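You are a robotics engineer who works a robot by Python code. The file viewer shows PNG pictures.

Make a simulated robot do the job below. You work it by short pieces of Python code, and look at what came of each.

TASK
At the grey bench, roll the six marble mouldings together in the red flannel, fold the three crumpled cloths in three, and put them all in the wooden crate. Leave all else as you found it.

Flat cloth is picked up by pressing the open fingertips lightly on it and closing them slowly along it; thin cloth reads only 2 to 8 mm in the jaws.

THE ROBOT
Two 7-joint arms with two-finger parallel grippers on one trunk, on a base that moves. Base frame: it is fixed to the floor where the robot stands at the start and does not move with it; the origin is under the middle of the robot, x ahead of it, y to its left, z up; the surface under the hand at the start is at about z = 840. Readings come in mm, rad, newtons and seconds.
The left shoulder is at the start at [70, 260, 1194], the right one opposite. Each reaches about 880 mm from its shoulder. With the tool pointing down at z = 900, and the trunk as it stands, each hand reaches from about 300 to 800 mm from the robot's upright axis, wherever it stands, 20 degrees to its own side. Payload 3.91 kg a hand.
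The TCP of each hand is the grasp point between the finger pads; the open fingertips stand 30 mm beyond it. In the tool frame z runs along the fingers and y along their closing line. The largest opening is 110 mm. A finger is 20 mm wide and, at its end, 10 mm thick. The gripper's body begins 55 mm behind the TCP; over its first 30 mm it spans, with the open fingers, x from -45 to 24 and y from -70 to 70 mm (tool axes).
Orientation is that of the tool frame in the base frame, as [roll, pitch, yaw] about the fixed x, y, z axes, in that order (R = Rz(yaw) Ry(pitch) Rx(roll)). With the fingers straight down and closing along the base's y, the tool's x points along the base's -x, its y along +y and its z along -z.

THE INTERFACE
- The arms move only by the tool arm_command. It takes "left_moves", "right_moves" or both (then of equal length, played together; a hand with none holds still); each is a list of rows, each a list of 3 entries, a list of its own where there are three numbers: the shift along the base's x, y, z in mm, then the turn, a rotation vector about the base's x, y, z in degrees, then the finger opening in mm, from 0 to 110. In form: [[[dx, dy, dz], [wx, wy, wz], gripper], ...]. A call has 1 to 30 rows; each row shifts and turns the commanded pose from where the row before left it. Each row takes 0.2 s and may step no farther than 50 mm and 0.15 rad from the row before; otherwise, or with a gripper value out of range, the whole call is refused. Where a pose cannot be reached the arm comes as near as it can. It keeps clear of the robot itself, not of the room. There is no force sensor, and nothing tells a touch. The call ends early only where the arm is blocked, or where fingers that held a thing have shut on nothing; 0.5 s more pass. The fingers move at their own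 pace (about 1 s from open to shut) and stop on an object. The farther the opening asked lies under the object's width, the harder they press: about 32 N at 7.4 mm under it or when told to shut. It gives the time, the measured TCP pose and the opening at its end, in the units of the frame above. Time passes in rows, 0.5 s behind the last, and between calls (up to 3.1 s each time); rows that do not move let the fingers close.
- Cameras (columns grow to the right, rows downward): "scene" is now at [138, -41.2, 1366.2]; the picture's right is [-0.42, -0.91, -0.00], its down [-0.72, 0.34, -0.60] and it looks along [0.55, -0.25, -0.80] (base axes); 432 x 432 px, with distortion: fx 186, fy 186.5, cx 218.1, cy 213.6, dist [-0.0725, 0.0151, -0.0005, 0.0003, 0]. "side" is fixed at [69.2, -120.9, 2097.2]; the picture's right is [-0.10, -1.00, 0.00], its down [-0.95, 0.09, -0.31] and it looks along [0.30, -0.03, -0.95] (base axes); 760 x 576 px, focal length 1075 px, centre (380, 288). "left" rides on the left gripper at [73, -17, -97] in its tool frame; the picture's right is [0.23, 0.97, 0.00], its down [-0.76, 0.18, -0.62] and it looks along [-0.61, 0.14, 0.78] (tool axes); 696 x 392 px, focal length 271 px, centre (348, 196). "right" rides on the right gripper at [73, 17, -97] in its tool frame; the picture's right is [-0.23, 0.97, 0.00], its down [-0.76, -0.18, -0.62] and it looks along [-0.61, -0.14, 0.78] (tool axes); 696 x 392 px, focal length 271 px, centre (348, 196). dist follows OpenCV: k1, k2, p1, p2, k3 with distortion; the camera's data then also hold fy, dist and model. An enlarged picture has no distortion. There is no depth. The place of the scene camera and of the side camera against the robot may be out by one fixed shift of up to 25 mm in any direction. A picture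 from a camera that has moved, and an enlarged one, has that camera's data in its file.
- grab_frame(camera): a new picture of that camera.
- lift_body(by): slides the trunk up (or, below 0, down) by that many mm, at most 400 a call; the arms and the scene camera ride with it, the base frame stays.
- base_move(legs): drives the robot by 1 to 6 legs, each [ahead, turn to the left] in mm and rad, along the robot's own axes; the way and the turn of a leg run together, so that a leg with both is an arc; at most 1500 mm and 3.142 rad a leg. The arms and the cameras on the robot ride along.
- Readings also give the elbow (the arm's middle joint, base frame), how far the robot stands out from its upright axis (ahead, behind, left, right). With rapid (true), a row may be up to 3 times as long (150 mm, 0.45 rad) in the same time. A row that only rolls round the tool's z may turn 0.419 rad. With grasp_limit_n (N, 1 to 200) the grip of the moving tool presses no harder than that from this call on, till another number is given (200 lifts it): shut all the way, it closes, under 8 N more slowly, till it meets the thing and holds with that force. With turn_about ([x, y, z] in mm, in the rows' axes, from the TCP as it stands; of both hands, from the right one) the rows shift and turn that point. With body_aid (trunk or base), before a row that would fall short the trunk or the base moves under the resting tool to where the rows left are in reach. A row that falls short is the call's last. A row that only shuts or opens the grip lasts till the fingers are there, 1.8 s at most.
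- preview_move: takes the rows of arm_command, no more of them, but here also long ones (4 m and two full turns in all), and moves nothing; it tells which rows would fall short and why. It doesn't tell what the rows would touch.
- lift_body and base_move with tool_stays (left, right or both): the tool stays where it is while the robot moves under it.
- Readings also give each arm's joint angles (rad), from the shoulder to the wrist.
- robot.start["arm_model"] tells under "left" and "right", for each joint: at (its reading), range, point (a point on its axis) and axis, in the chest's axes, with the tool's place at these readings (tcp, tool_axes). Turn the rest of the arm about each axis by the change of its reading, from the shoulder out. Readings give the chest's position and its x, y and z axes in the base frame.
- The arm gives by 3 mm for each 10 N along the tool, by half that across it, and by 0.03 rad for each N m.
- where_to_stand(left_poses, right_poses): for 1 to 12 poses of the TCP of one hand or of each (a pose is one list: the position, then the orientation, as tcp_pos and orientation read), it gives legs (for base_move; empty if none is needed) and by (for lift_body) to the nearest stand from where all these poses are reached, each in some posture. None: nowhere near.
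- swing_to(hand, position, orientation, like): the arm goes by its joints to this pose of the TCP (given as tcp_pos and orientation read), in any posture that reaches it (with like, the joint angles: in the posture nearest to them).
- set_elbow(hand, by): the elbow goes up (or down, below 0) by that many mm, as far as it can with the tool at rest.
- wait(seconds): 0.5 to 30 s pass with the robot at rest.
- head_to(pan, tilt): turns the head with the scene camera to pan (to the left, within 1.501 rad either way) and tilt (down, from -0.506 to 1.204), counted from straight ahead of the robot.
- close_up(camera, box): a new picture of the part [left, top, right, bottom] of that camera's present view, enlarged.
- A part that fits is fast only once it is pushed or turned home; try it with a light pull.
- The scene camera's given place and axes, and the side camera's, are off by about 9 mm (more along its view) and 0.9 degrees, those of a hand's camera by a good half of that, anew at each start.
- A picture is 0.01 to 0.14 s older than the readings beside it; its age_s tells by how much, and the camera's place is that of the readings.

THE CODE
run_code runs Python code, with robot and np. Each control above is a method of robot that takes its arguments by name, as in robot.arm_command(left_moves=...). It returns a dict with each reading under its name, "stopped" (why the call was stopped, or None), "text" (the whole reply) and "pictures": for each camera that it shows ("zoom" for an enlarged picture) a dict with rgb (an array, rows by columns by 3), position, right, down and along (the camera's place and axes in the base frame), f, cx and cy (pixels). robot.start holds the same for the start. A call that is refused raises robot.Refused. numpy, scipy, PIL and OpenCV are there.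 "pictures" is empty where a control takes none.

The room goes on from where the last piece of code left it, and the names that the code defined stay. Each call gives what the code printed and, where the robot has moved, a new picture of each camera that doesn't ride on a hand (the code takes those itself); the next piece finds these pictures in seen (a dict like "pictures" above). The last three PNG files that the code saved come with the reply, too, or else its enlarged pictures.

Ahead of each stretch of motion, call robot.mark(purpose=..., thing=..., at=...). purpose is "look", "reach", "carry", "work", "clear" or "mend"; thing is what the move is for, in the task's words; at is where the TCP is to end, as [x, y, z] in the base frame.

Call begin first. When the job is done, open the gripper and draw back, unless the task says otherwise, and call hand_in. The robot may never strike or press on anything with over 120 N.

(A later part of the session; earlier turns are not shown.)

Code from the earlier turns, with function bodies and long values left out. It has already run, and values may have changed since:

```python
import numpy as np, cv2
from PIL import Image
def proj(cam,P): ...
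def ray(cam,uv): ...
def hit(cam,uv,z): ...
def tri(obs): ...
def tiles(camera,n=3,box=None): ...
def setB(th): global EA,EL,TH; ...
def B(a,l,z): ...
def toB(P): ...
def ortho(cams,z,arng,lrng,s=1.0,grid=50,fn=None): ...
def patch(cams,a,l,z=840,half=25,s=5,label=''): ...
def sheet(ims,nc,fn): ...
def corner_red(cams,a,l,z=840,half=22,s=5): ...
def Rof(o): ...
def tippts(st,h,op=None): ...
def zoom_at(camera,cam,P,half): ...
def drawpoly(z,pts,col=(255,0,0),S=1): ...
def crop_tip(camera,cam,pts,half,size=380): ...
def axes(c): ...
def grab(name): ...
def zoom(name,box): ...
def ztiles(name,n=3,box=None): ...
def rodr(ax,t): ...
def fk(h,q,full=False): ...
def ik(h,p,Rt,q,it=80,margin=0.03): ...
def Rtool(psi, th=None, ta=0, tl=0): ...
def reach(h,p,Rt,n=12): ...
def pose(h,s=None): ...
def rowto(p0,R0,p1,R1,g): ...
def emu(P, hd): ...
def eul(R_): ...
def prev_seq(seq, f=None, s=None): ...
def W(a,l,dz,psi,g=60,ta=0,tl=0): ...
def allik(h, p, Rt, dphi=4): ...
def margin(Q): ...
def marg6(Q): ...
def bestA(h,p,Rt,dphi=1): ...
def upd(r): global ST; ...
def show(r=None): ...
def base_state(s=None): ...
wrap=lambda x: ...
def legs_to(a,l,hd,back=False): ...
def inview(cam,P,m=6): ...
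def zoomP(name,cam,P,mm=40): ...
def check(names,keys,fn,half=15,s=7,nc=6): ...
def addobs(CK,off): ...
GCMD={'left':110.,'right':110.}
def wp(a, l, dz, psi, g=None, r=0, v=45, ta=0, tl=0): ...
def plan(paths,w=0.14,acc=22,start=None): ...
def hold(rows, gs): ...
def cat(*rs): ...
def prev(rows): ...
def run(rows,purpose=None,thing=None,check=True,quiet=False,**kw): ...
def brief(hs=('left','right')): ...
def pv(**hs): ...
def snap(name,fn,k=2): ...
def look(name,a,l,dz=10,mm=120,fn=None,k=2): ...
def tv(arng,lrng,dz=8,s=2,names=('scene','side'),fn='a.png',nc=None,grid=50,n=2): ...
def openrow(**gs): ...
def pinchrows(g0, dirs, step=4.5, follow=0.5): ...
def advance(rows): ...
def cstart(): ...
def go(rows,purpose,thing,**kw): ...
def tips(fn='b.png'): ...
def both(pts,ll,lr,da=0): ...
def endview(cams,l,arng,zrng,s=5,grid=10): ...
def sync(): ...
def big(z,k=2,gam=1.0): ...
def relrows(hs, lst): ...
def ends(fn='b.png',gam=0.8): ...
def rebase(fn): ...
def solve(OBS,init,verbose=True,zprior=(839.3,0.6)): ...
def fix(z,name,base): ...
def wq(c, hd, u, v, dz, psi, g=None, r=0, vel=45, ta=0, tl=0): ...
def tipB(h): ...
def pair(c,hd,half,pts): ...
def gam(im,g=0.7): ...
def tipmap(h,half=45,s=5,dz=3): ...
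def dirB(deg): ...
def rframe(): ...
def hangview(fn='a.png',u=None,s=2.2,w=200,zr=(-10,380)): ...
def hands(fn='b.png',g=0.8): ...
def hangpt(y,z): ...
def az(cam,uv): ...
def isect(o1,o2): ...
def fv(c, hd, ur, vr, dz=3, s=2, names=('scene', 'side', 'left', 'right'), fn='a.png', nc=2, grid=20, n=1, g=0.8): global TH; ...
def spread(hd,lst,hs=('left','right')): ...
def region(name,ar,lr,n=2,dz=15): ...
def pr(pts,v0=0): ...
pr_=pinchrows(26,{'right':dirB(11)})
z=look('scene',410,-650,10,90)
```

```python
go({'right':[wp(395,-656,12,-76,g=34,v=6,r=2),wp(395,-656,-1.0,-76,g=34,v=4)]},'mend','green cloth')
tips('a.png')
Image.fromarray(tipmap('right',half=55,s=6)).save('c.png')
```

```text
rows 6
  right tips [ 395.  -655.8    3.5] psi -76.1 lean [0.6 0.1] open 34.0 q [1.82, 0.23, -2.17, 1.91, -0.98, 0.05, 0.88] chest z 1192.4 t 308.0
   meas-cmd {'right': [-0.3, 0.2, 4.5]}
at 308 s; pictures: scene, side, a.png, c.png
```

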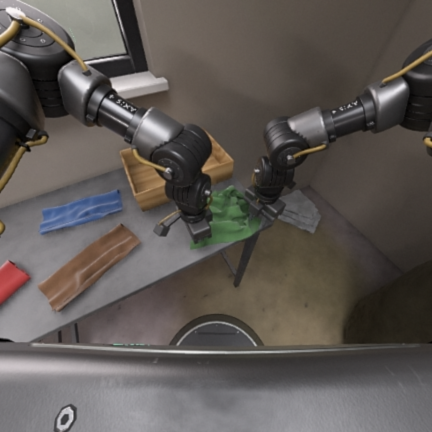

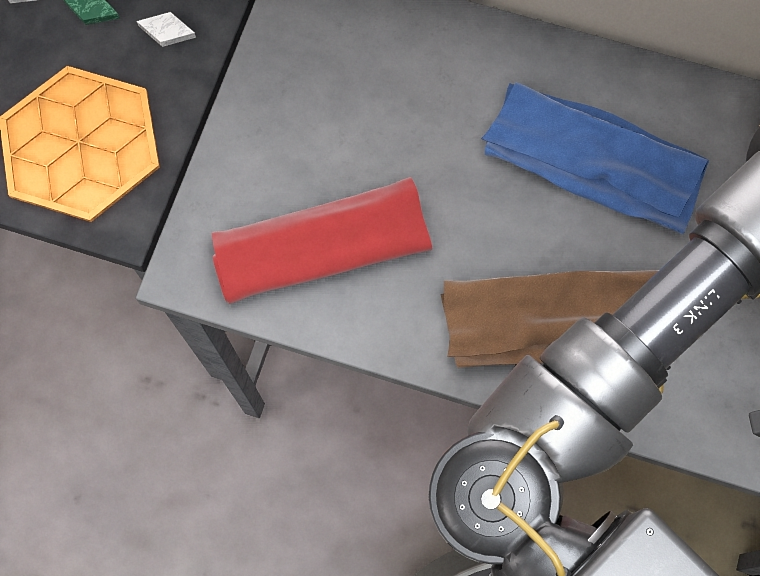

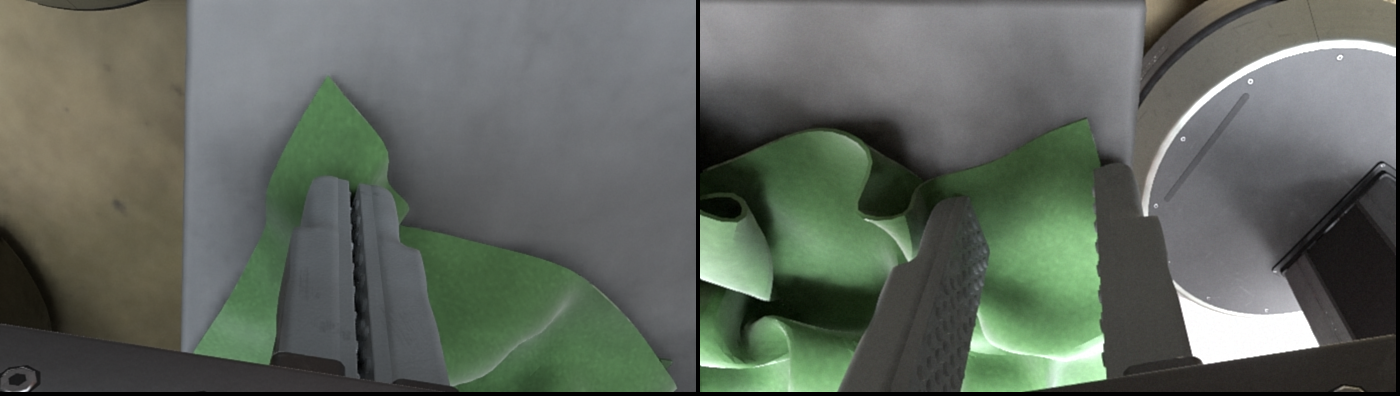

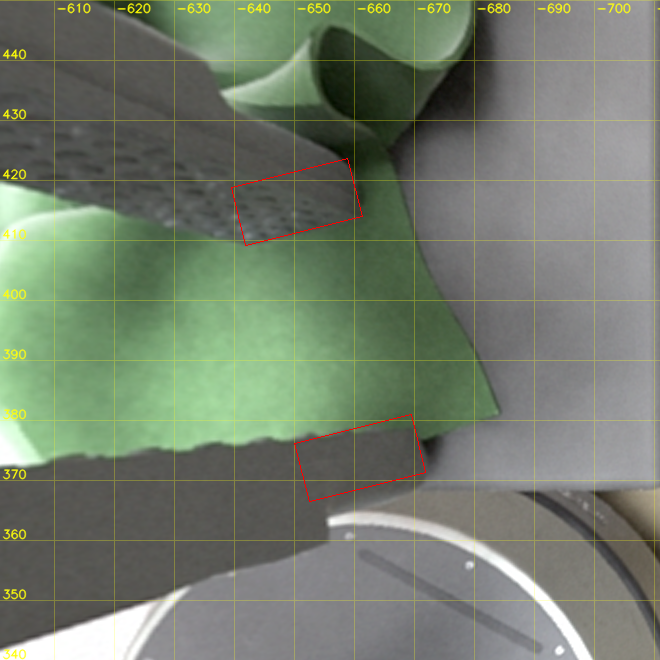

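```python
kk=dict(ta=0.6,tl=0.15)
go({'right':[wp(398.4,-655.2,-1.5,-76,g=28,v=2,**kk)]},'mend','green cloth')
tips('a.png')
Image.fromarray(tipmap('right',half=55,s=6)).save('c.png')
```

```text
rows 2
  right tips [ 397.7 -654.9    3.4] psi -76.1 lean [1.1 0.4] open 27.2 q [1.81, 0.23, -2.17, 1.9, -0.97, 0.04, 0.87] chest z 1192.2 t 308.9
   meas-cmd {'right': [-0.9, 0.2, 4.9]}
at 309 s; pictures: scene, side, a.png, c.png
```

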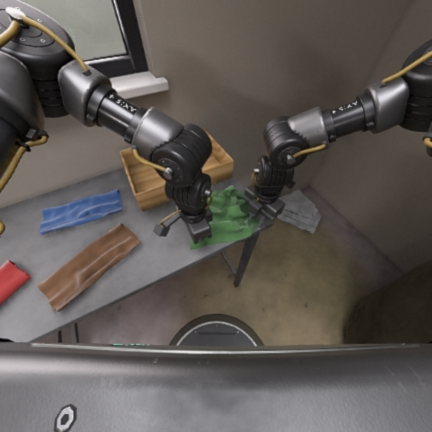

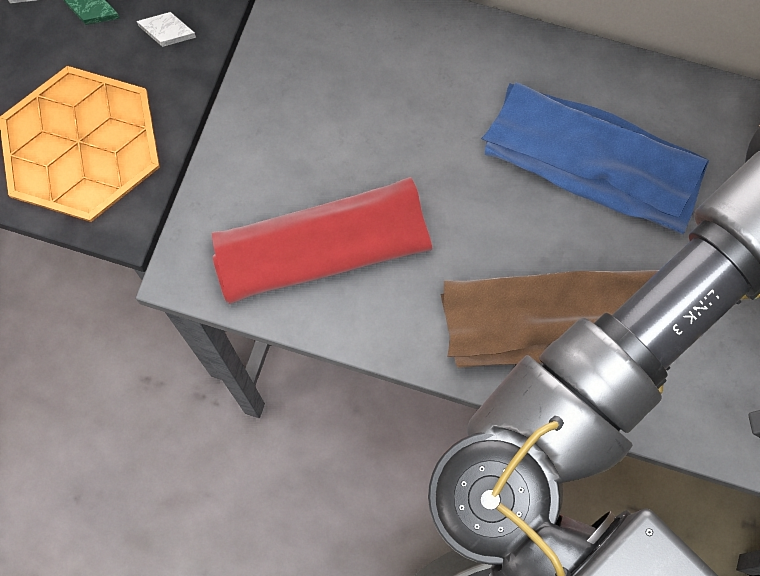

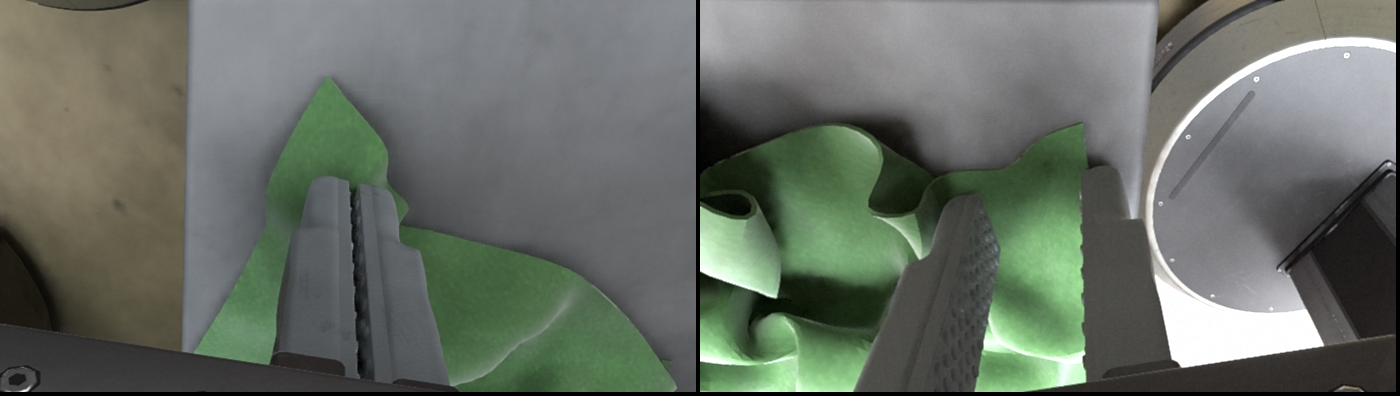

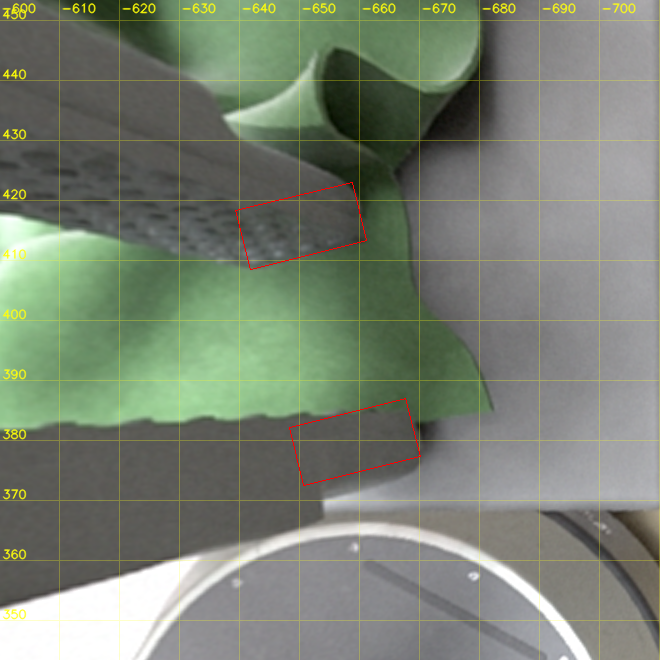

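```python
pr_=pinchrows(28,{'right':dirB(14)}); print([r[2] for r in pr_['right']])
w_=rodr(dirB(14+90),1e-9)
for i in range(2): pr_['right'][i][1]=[float(x) for x in -0.25*dirB(104)]
go(pr_,'mend','green cloth')
tips('a.png')
```

```text
[23.3, 18.7, 14.0, 9.3, 4.7, 0.0, 0.0]
rows 7
  right tips [ 408.9 -652.2    3.6] psi -76.1 lean [1.2 0.5] open 2.4 q [1.81, 0.22, -2.17, 1.86, -0.97, 0.06, 0.86] chest z 1192.3 t 310.5
   meas-cmd {'right': [-1.5, -0.1, 5.1]}
at 311 s; pictures: scene, side, a.png
```

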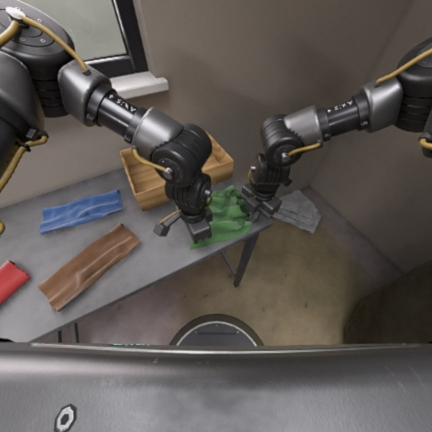

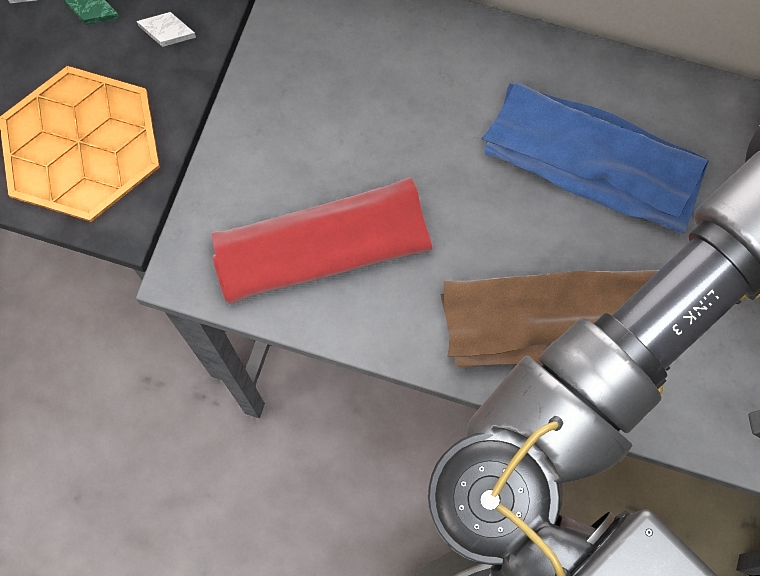

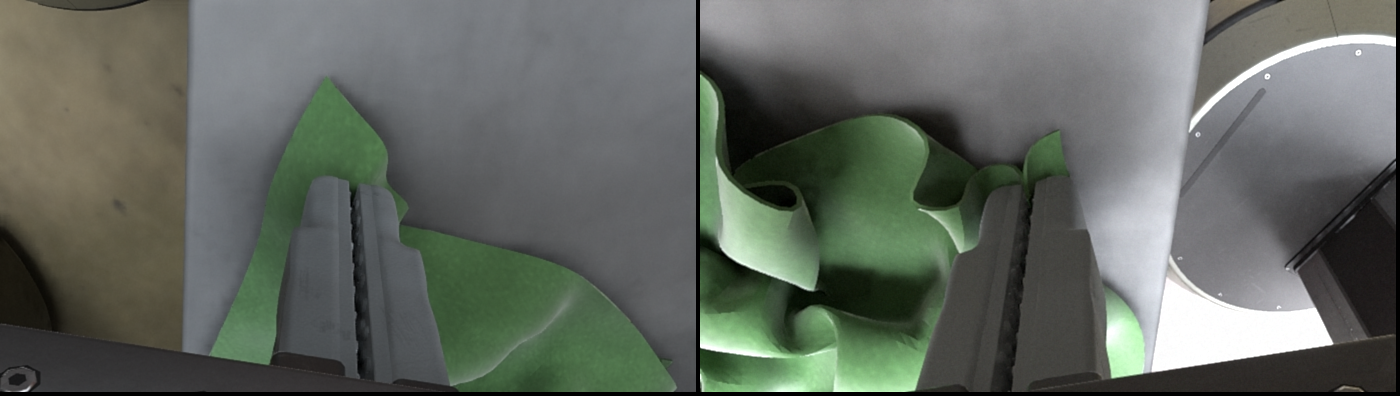

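```python
c=(0,-478); hd=-5
paths={'left':[wq(c,hd,424,64,70,92,r=30,vel=16),wq(c,hd,468,92,220,90,r=60,vel=26),wq(c,hd,515,108,335,90,vel=26)],
       'right':[wq(c,hd,428,-138,62,-78,r=30,vel=16),wq(c,hd,468,-120,220,-88,r=60,vel=26),wq(c,hd,515,-108,335,-90,vel=26)]}
rows=plan(paths,start=cstart()); print(len(rows['left']))
go(rows,'carry','green cloth')
def hv(c,hd,fn='a.png',s=2.2,w=200,zr=(-10,380)):
    global rframe
    rf=rframe; rframe=lambda:(c,hd)
    try: hangview(fn,s=s,w=w,zr=zr)
    finally: rframe=rf
hv(c,hd); hands('b.png'); tips('c.png')
```

```text
16
rows 16
  left tips [ 523.  -416.4  335. ] psi 85.0 lean [ 0.1 -0.1] open 1.4 q [2.49, 0.3, -2.04, 1.8, -1.22, 0.81, 1.85] chest z 1192.7 t 314.4
  right tips [ 503.8 -630.7  335.1] psi -94.7 lean [-0.1  0.2] open 2.4 q [2.38, -0.08, -2.2, 1.23, -1.23, 0.99, 0.8] chest z 1192.7 t 314.4
   meas-cmd {'left': [0.5, -1.1, -0.0], 'right': [0.2, -0.4, 0.1]}
at 318 s; pictures: scene, side, a.png, b.png, c.png
```

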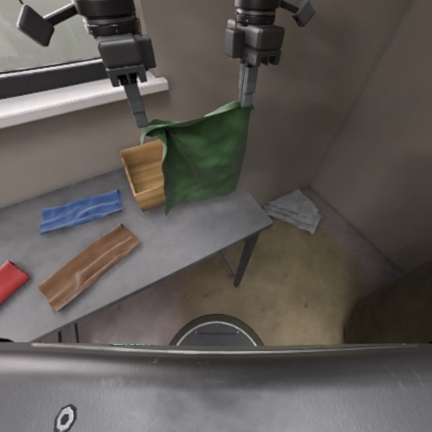

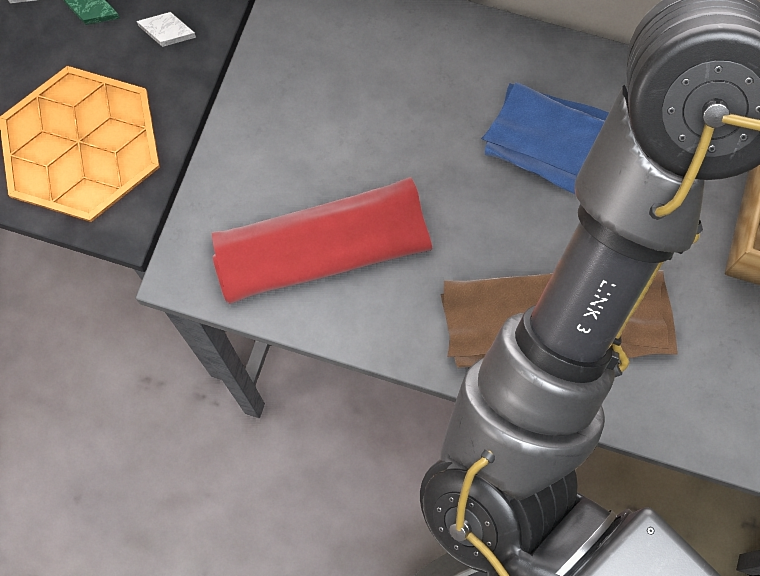

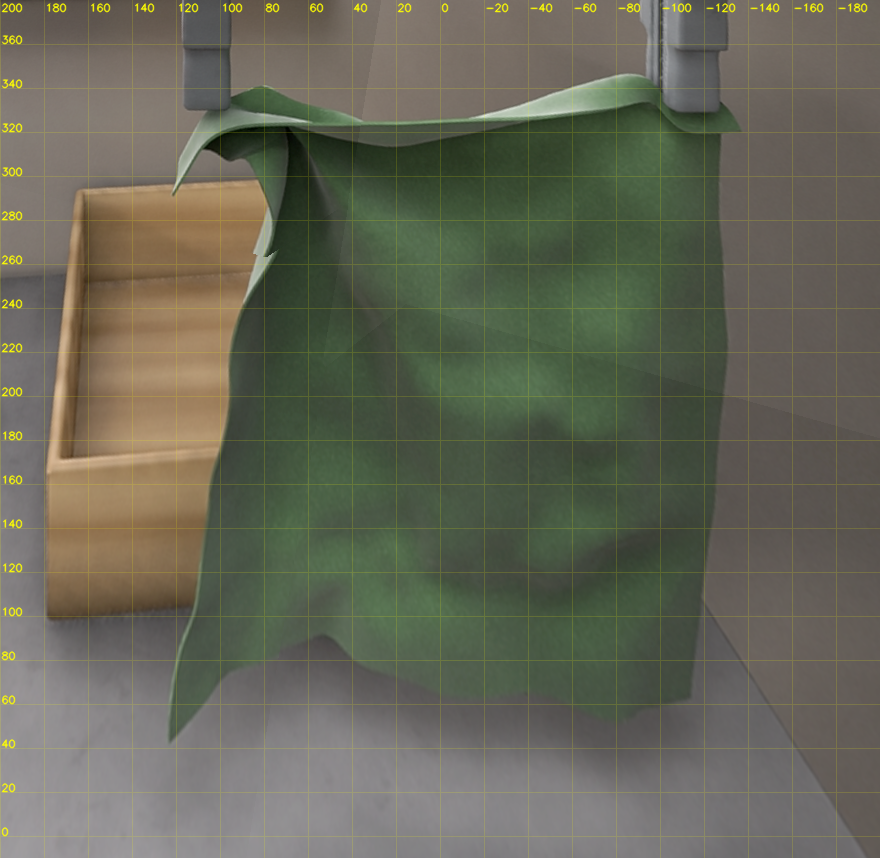

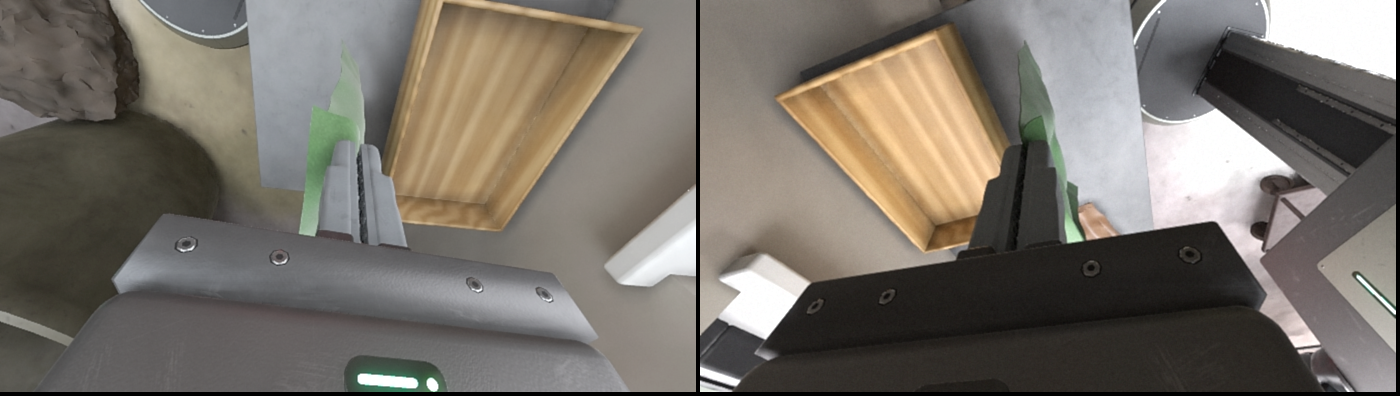

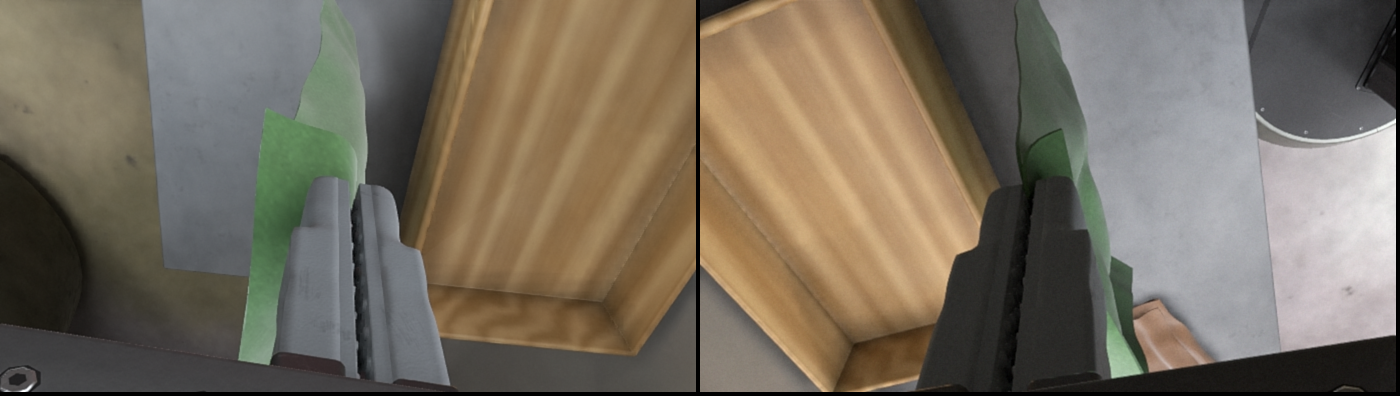

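```python
z=look('scene',523,-430,290,110); a1=big(z,1,0.6)
z=look('scene',513,-520,190,260); a2=big(z,1,0.6)
sheet([cv2.resize(a1,(800,800),interpolation=cv2.INTER_CUBIC),cv2.resize(a2,(800,800),interpolation=cv2.INTER_CUBIC)],2,'a.png')
z1=zoom('left',[290,30,400,160]); z2=zoom('right',[290,30,400,230])
Image.fromarray(big(z1,2,0.7)).save('b.png'); Image.fromarray(big(z2,2,0.7)).save('c.png')
```

```text
at 318 s; pictures: a.png, b.png, c.png
```

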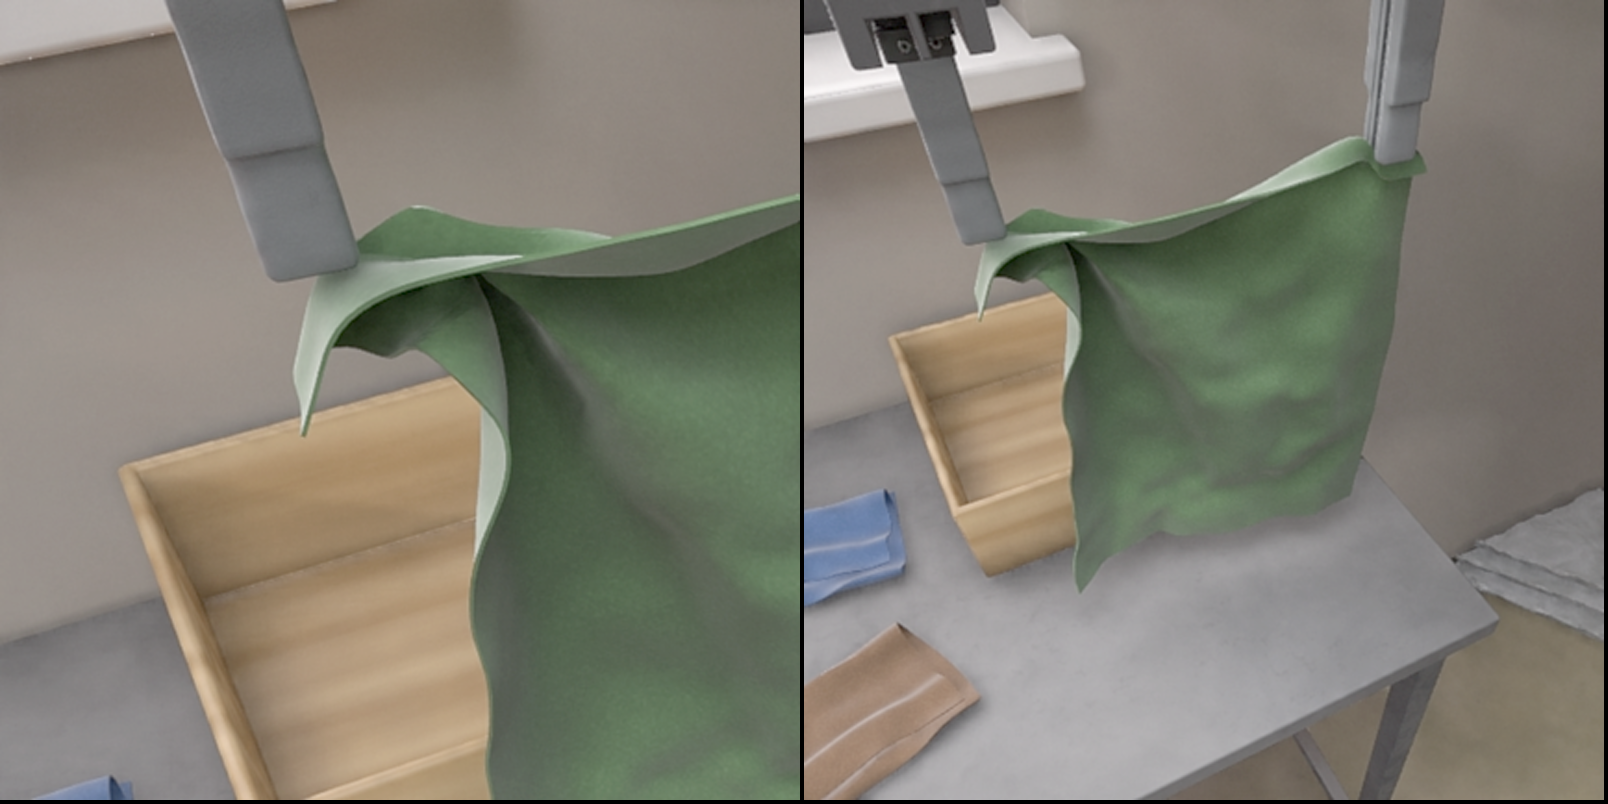

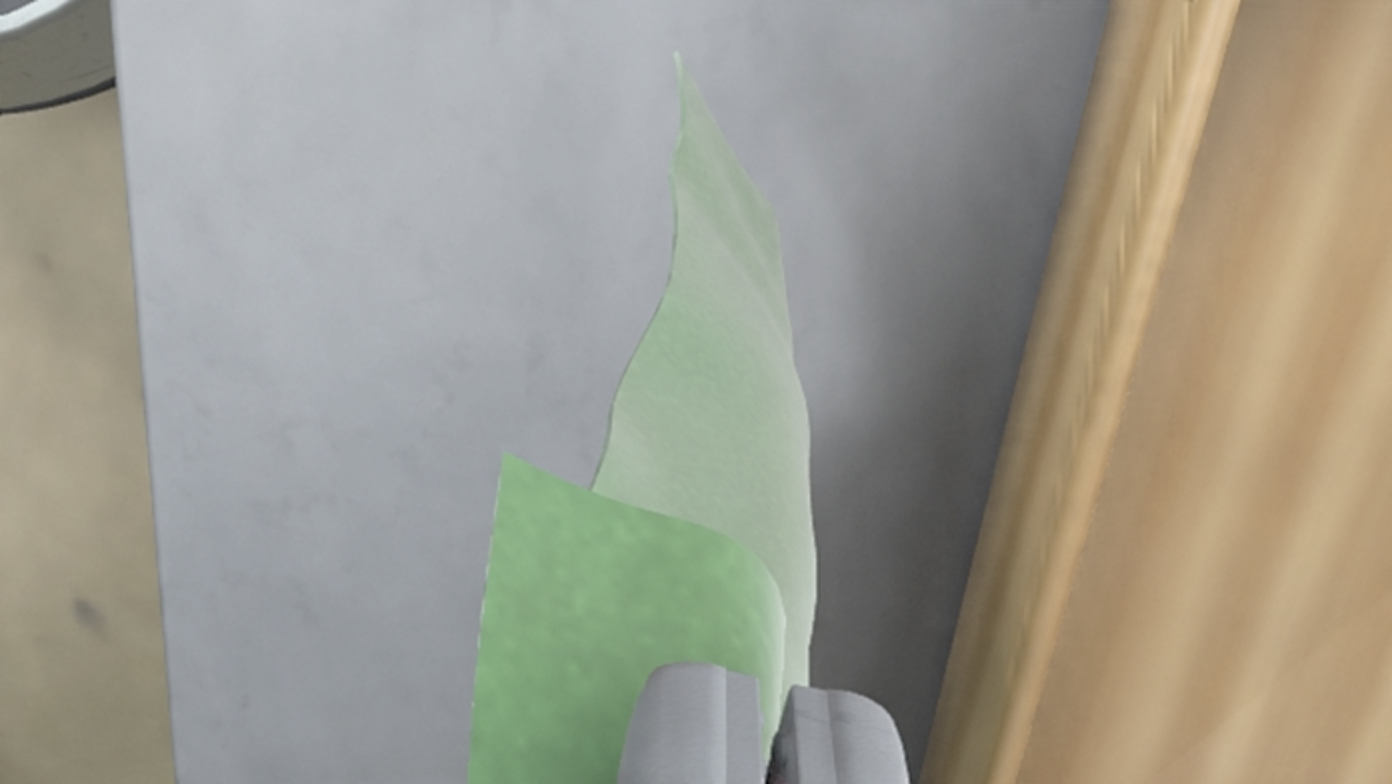

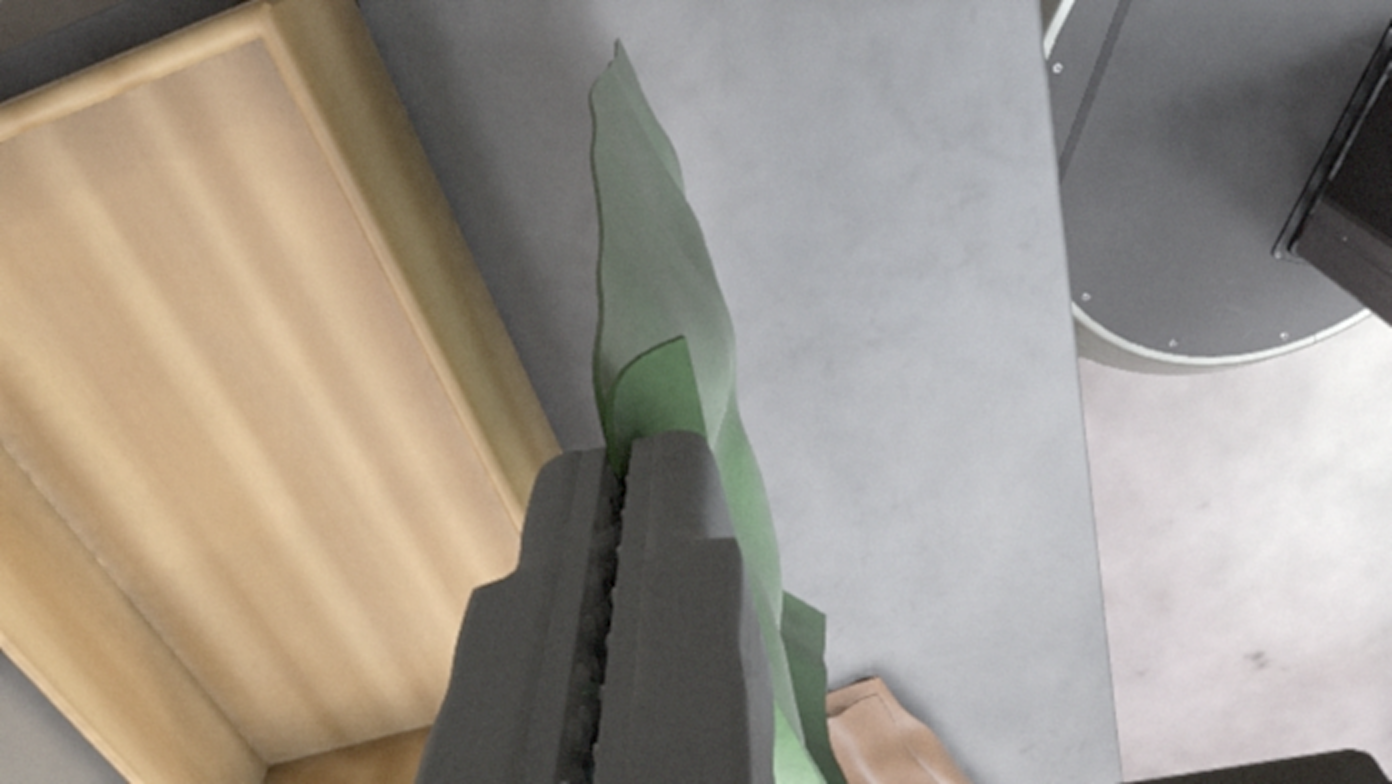

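```python
HALF=108.5
rows=plan(pr([(566,300,dict(r=10,vel=14)),(552,277,dict(r=10,vel=12)),(500,253,dict(r=25,vel=16)),(453,206,dict(vel=16))]),start=cstart())
print(len(rows['left']))
go(rows,'work','green cloth')
fv(c,hd,(400,620),(-170,170),names=('left','right','scene'),s=2,fn='a.png')
hands('b.png')
```

```text
15
rows 15
  left tips [ 460.  -409.9  206.6] psi 85.0 lean [ 0.2 -0.1] open 1.4 q [2.27, 0.31, -1.96, 2.18, -1.06, 0.46, 2.27] chest z 1193.2 t 321.3
  right tips [ 441.9 -625.5  207. ] psi -95.0 lean [-0.1  0.3] open 2.0 q [2.17, 0.16, -1.98, 1.76, -1.15, 0.53, 1.18] chest z 1193.2 t 321.3
   meas-cmd {'left': [-0.8, -0.4, 0.6], 'right': [0.1, -0.1, 1.0]}
at 322 s; pictures: scene, side, a.png, b.png
```

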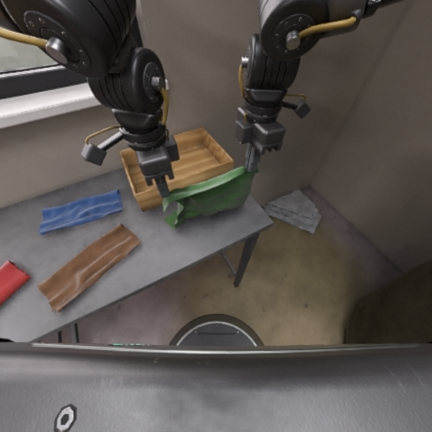

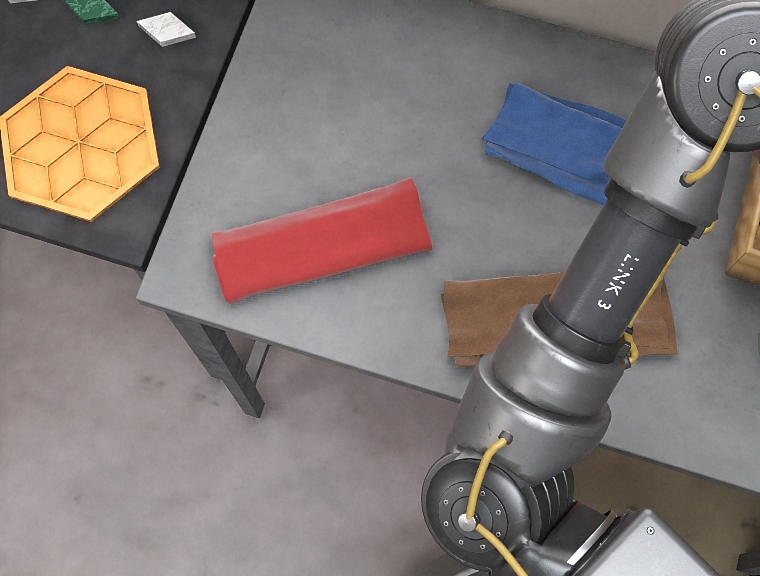

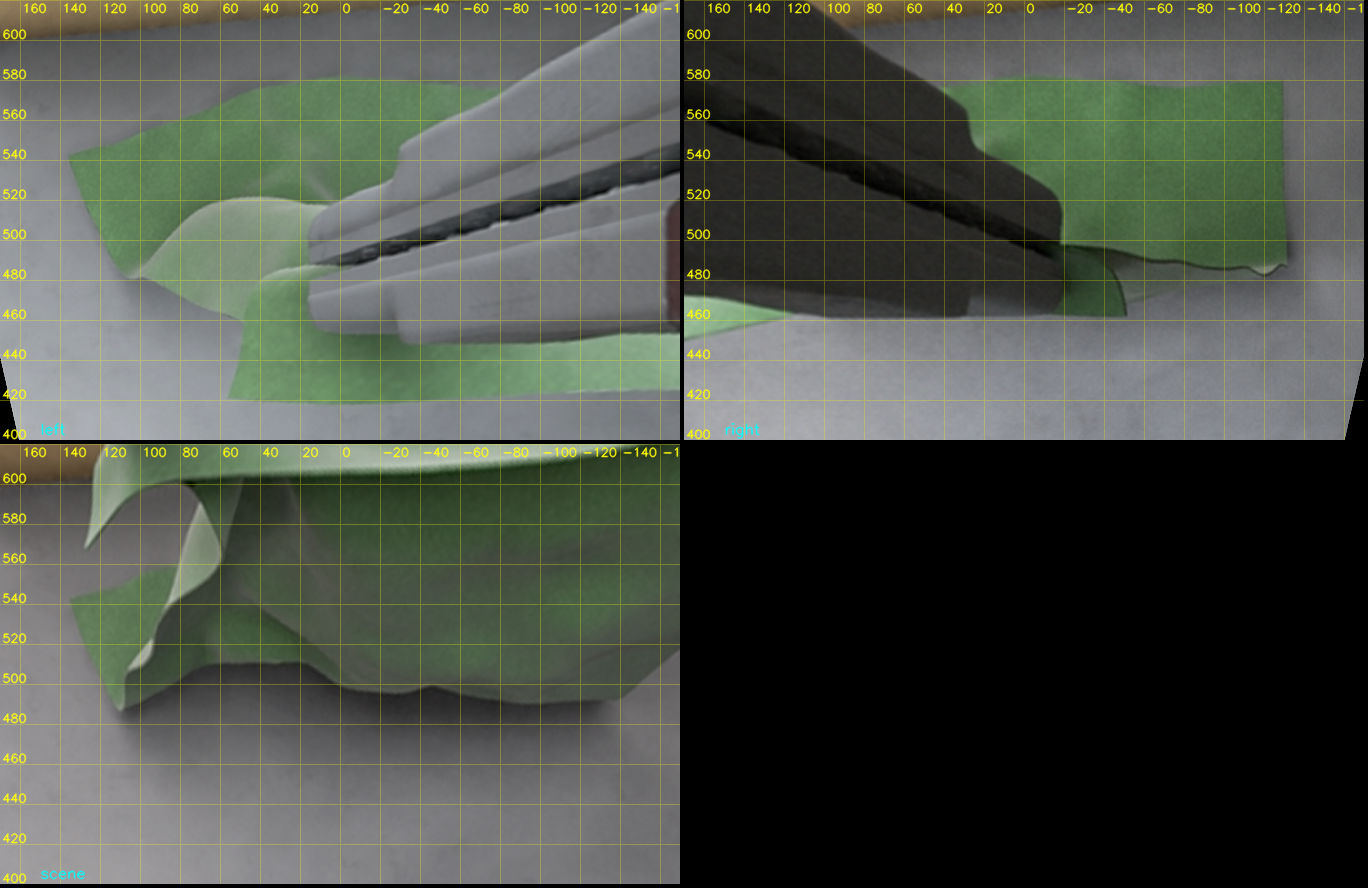

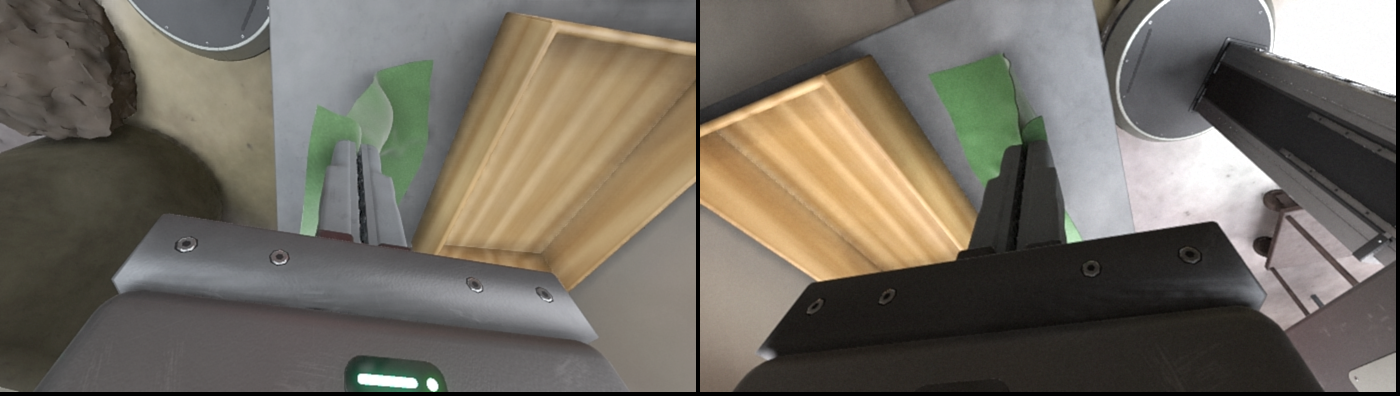

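```python
rows=plan(pr([(392,206,dict(vel=12))],v0=-8),start=cstart())
go(rows,'work','green cloth')
fv(c,hd,(360,620),(-170,170),names=('left','right','scene'),s=2,fn='a.png')
hands('b.png')
```

```text
rows 6
  left tips [ 399.3 -412.9  206.2] psi 85.0 lean [ 0.2 -0.1] open 1.4 q [2.29, 0.23, -1.86, 2.3, -1.0, 0.44, 2.51] chest z 1192.7 t 323.8
  right tips [ 379.3 -628.5  206.1] psi -95.0 lean [-0.1  0.3] open 2.0 q [2.21, 0.28, -1.93, 2.03, -1.13, 0.48, 1.33] chest z 1192.7 t 323.8
   meas-cmd {'left': [-0.1, -0.8, 0.2], 'right': [-1.1, -0.4, 0.1]}
at 324 s; pictures: scene, side, a.png, b.png
```

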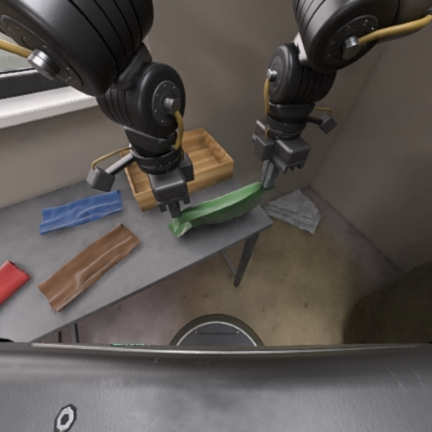

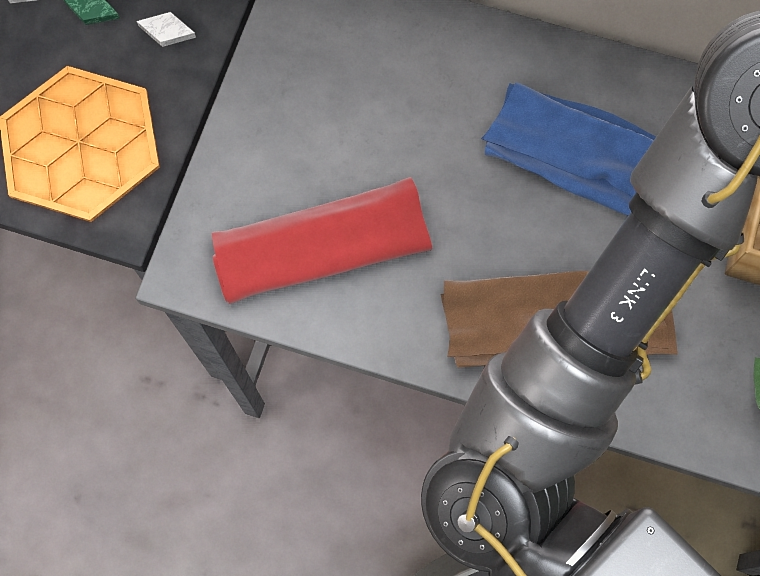

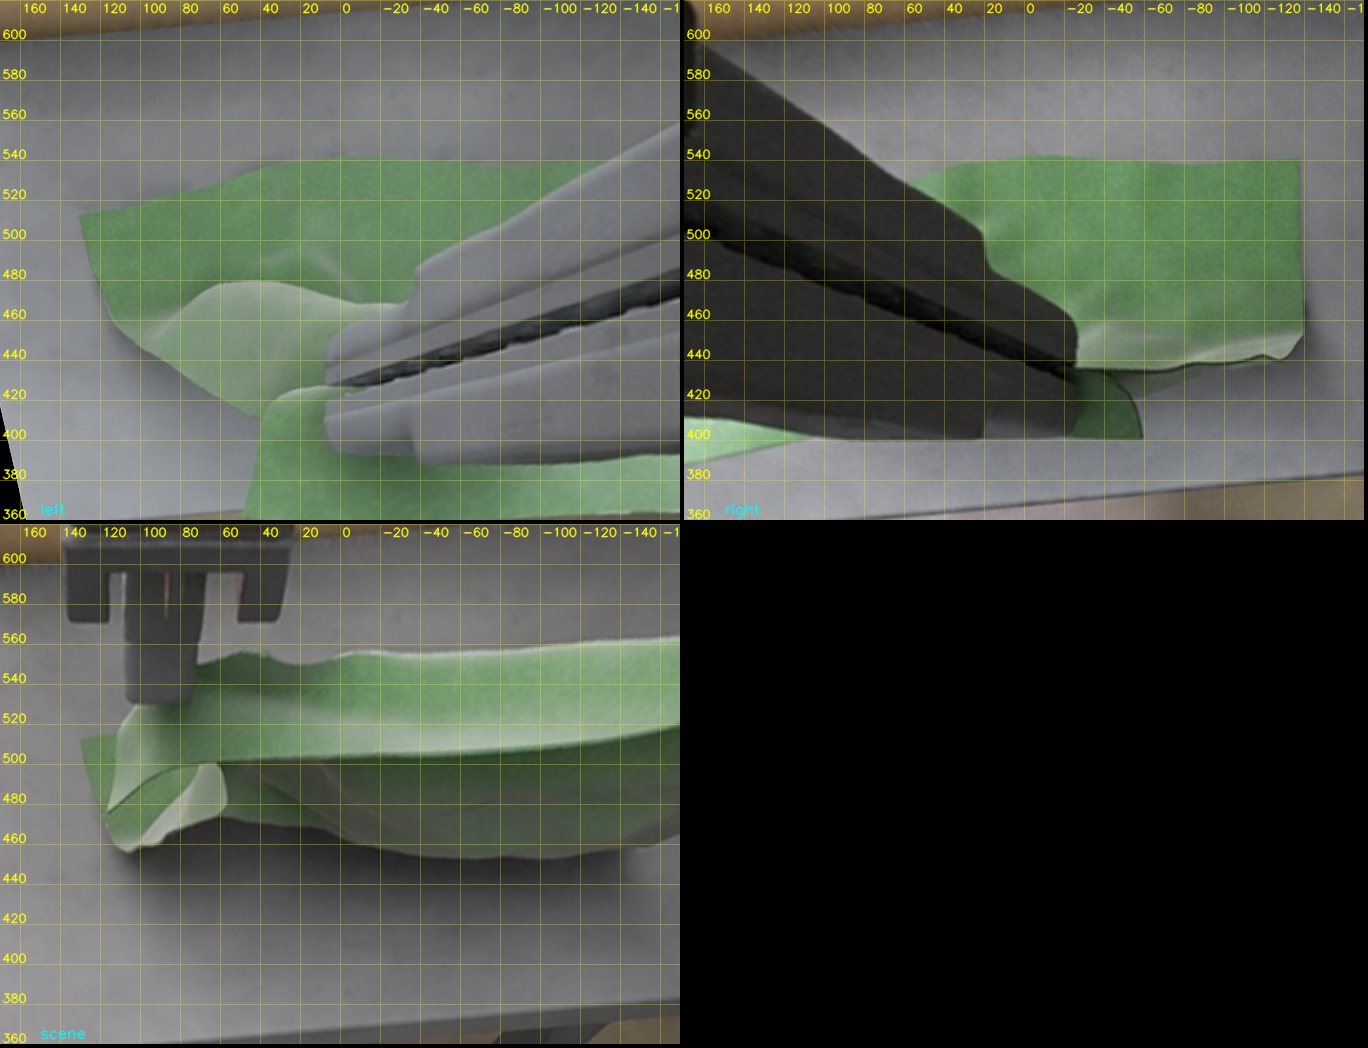

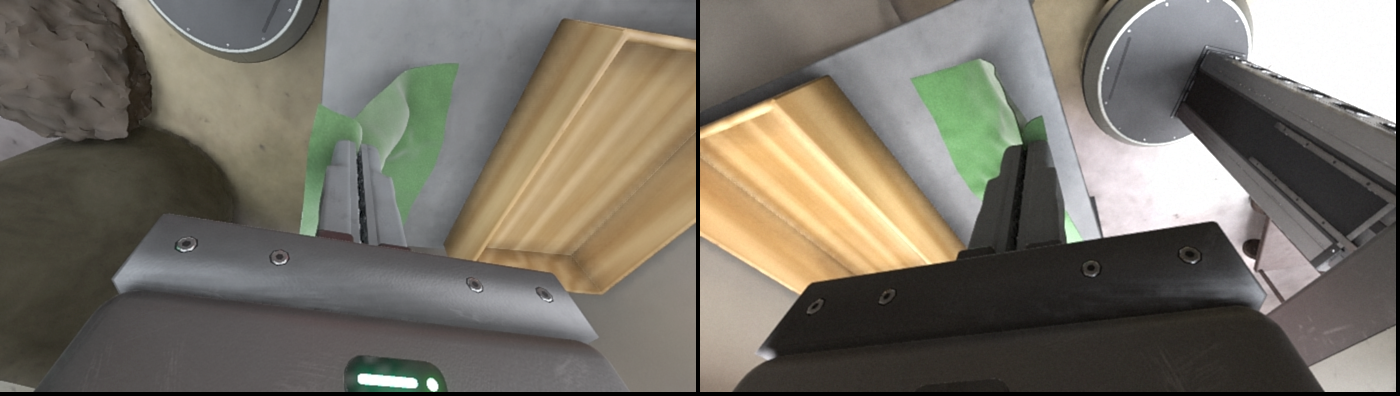

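```python
rows=plan(pr([(428,206,dict(r=8,vel=12)),(441,196,dict(r=8,vel=12)),(522,123,dict(vel=16))],v0=-8),start=cstart())
go(rows,'work','green cloth')
fv(c,hd,(380,600),(-170,170),names=('left','right','scene'),s=2,fn='a.png')
ends('b.png')
z=look('scene',480,-440,50,130); Image.fromarray(big(z,2,0.6)).save('c.png')
```

```text
rows 12
  left tips [ 528.5 -424.2  123.1] psi 84.9 lean [ 0.1 -0.1] open 1.4 q [2.08, 0.3, -2.11, 1.98, -1.04, 0.3, 2.04] chest z 1192.2 t 327.2
  right tips [ 508.6 -640.2  123.2] psi -94.9 lean [0.3 0.1] open 2.0 q [1.99, 0.03, -2.12, 1.46, -1.08, 0.47, 1.02] chest z 1192.2 t 327.2
   meas-cmd {'left': [-0.3, -0.7, 0.1], 'right': [-1.4, -0.7, 0.2]}
at 327 s; pictures: scene, side, a.png, b.png, c.png
```

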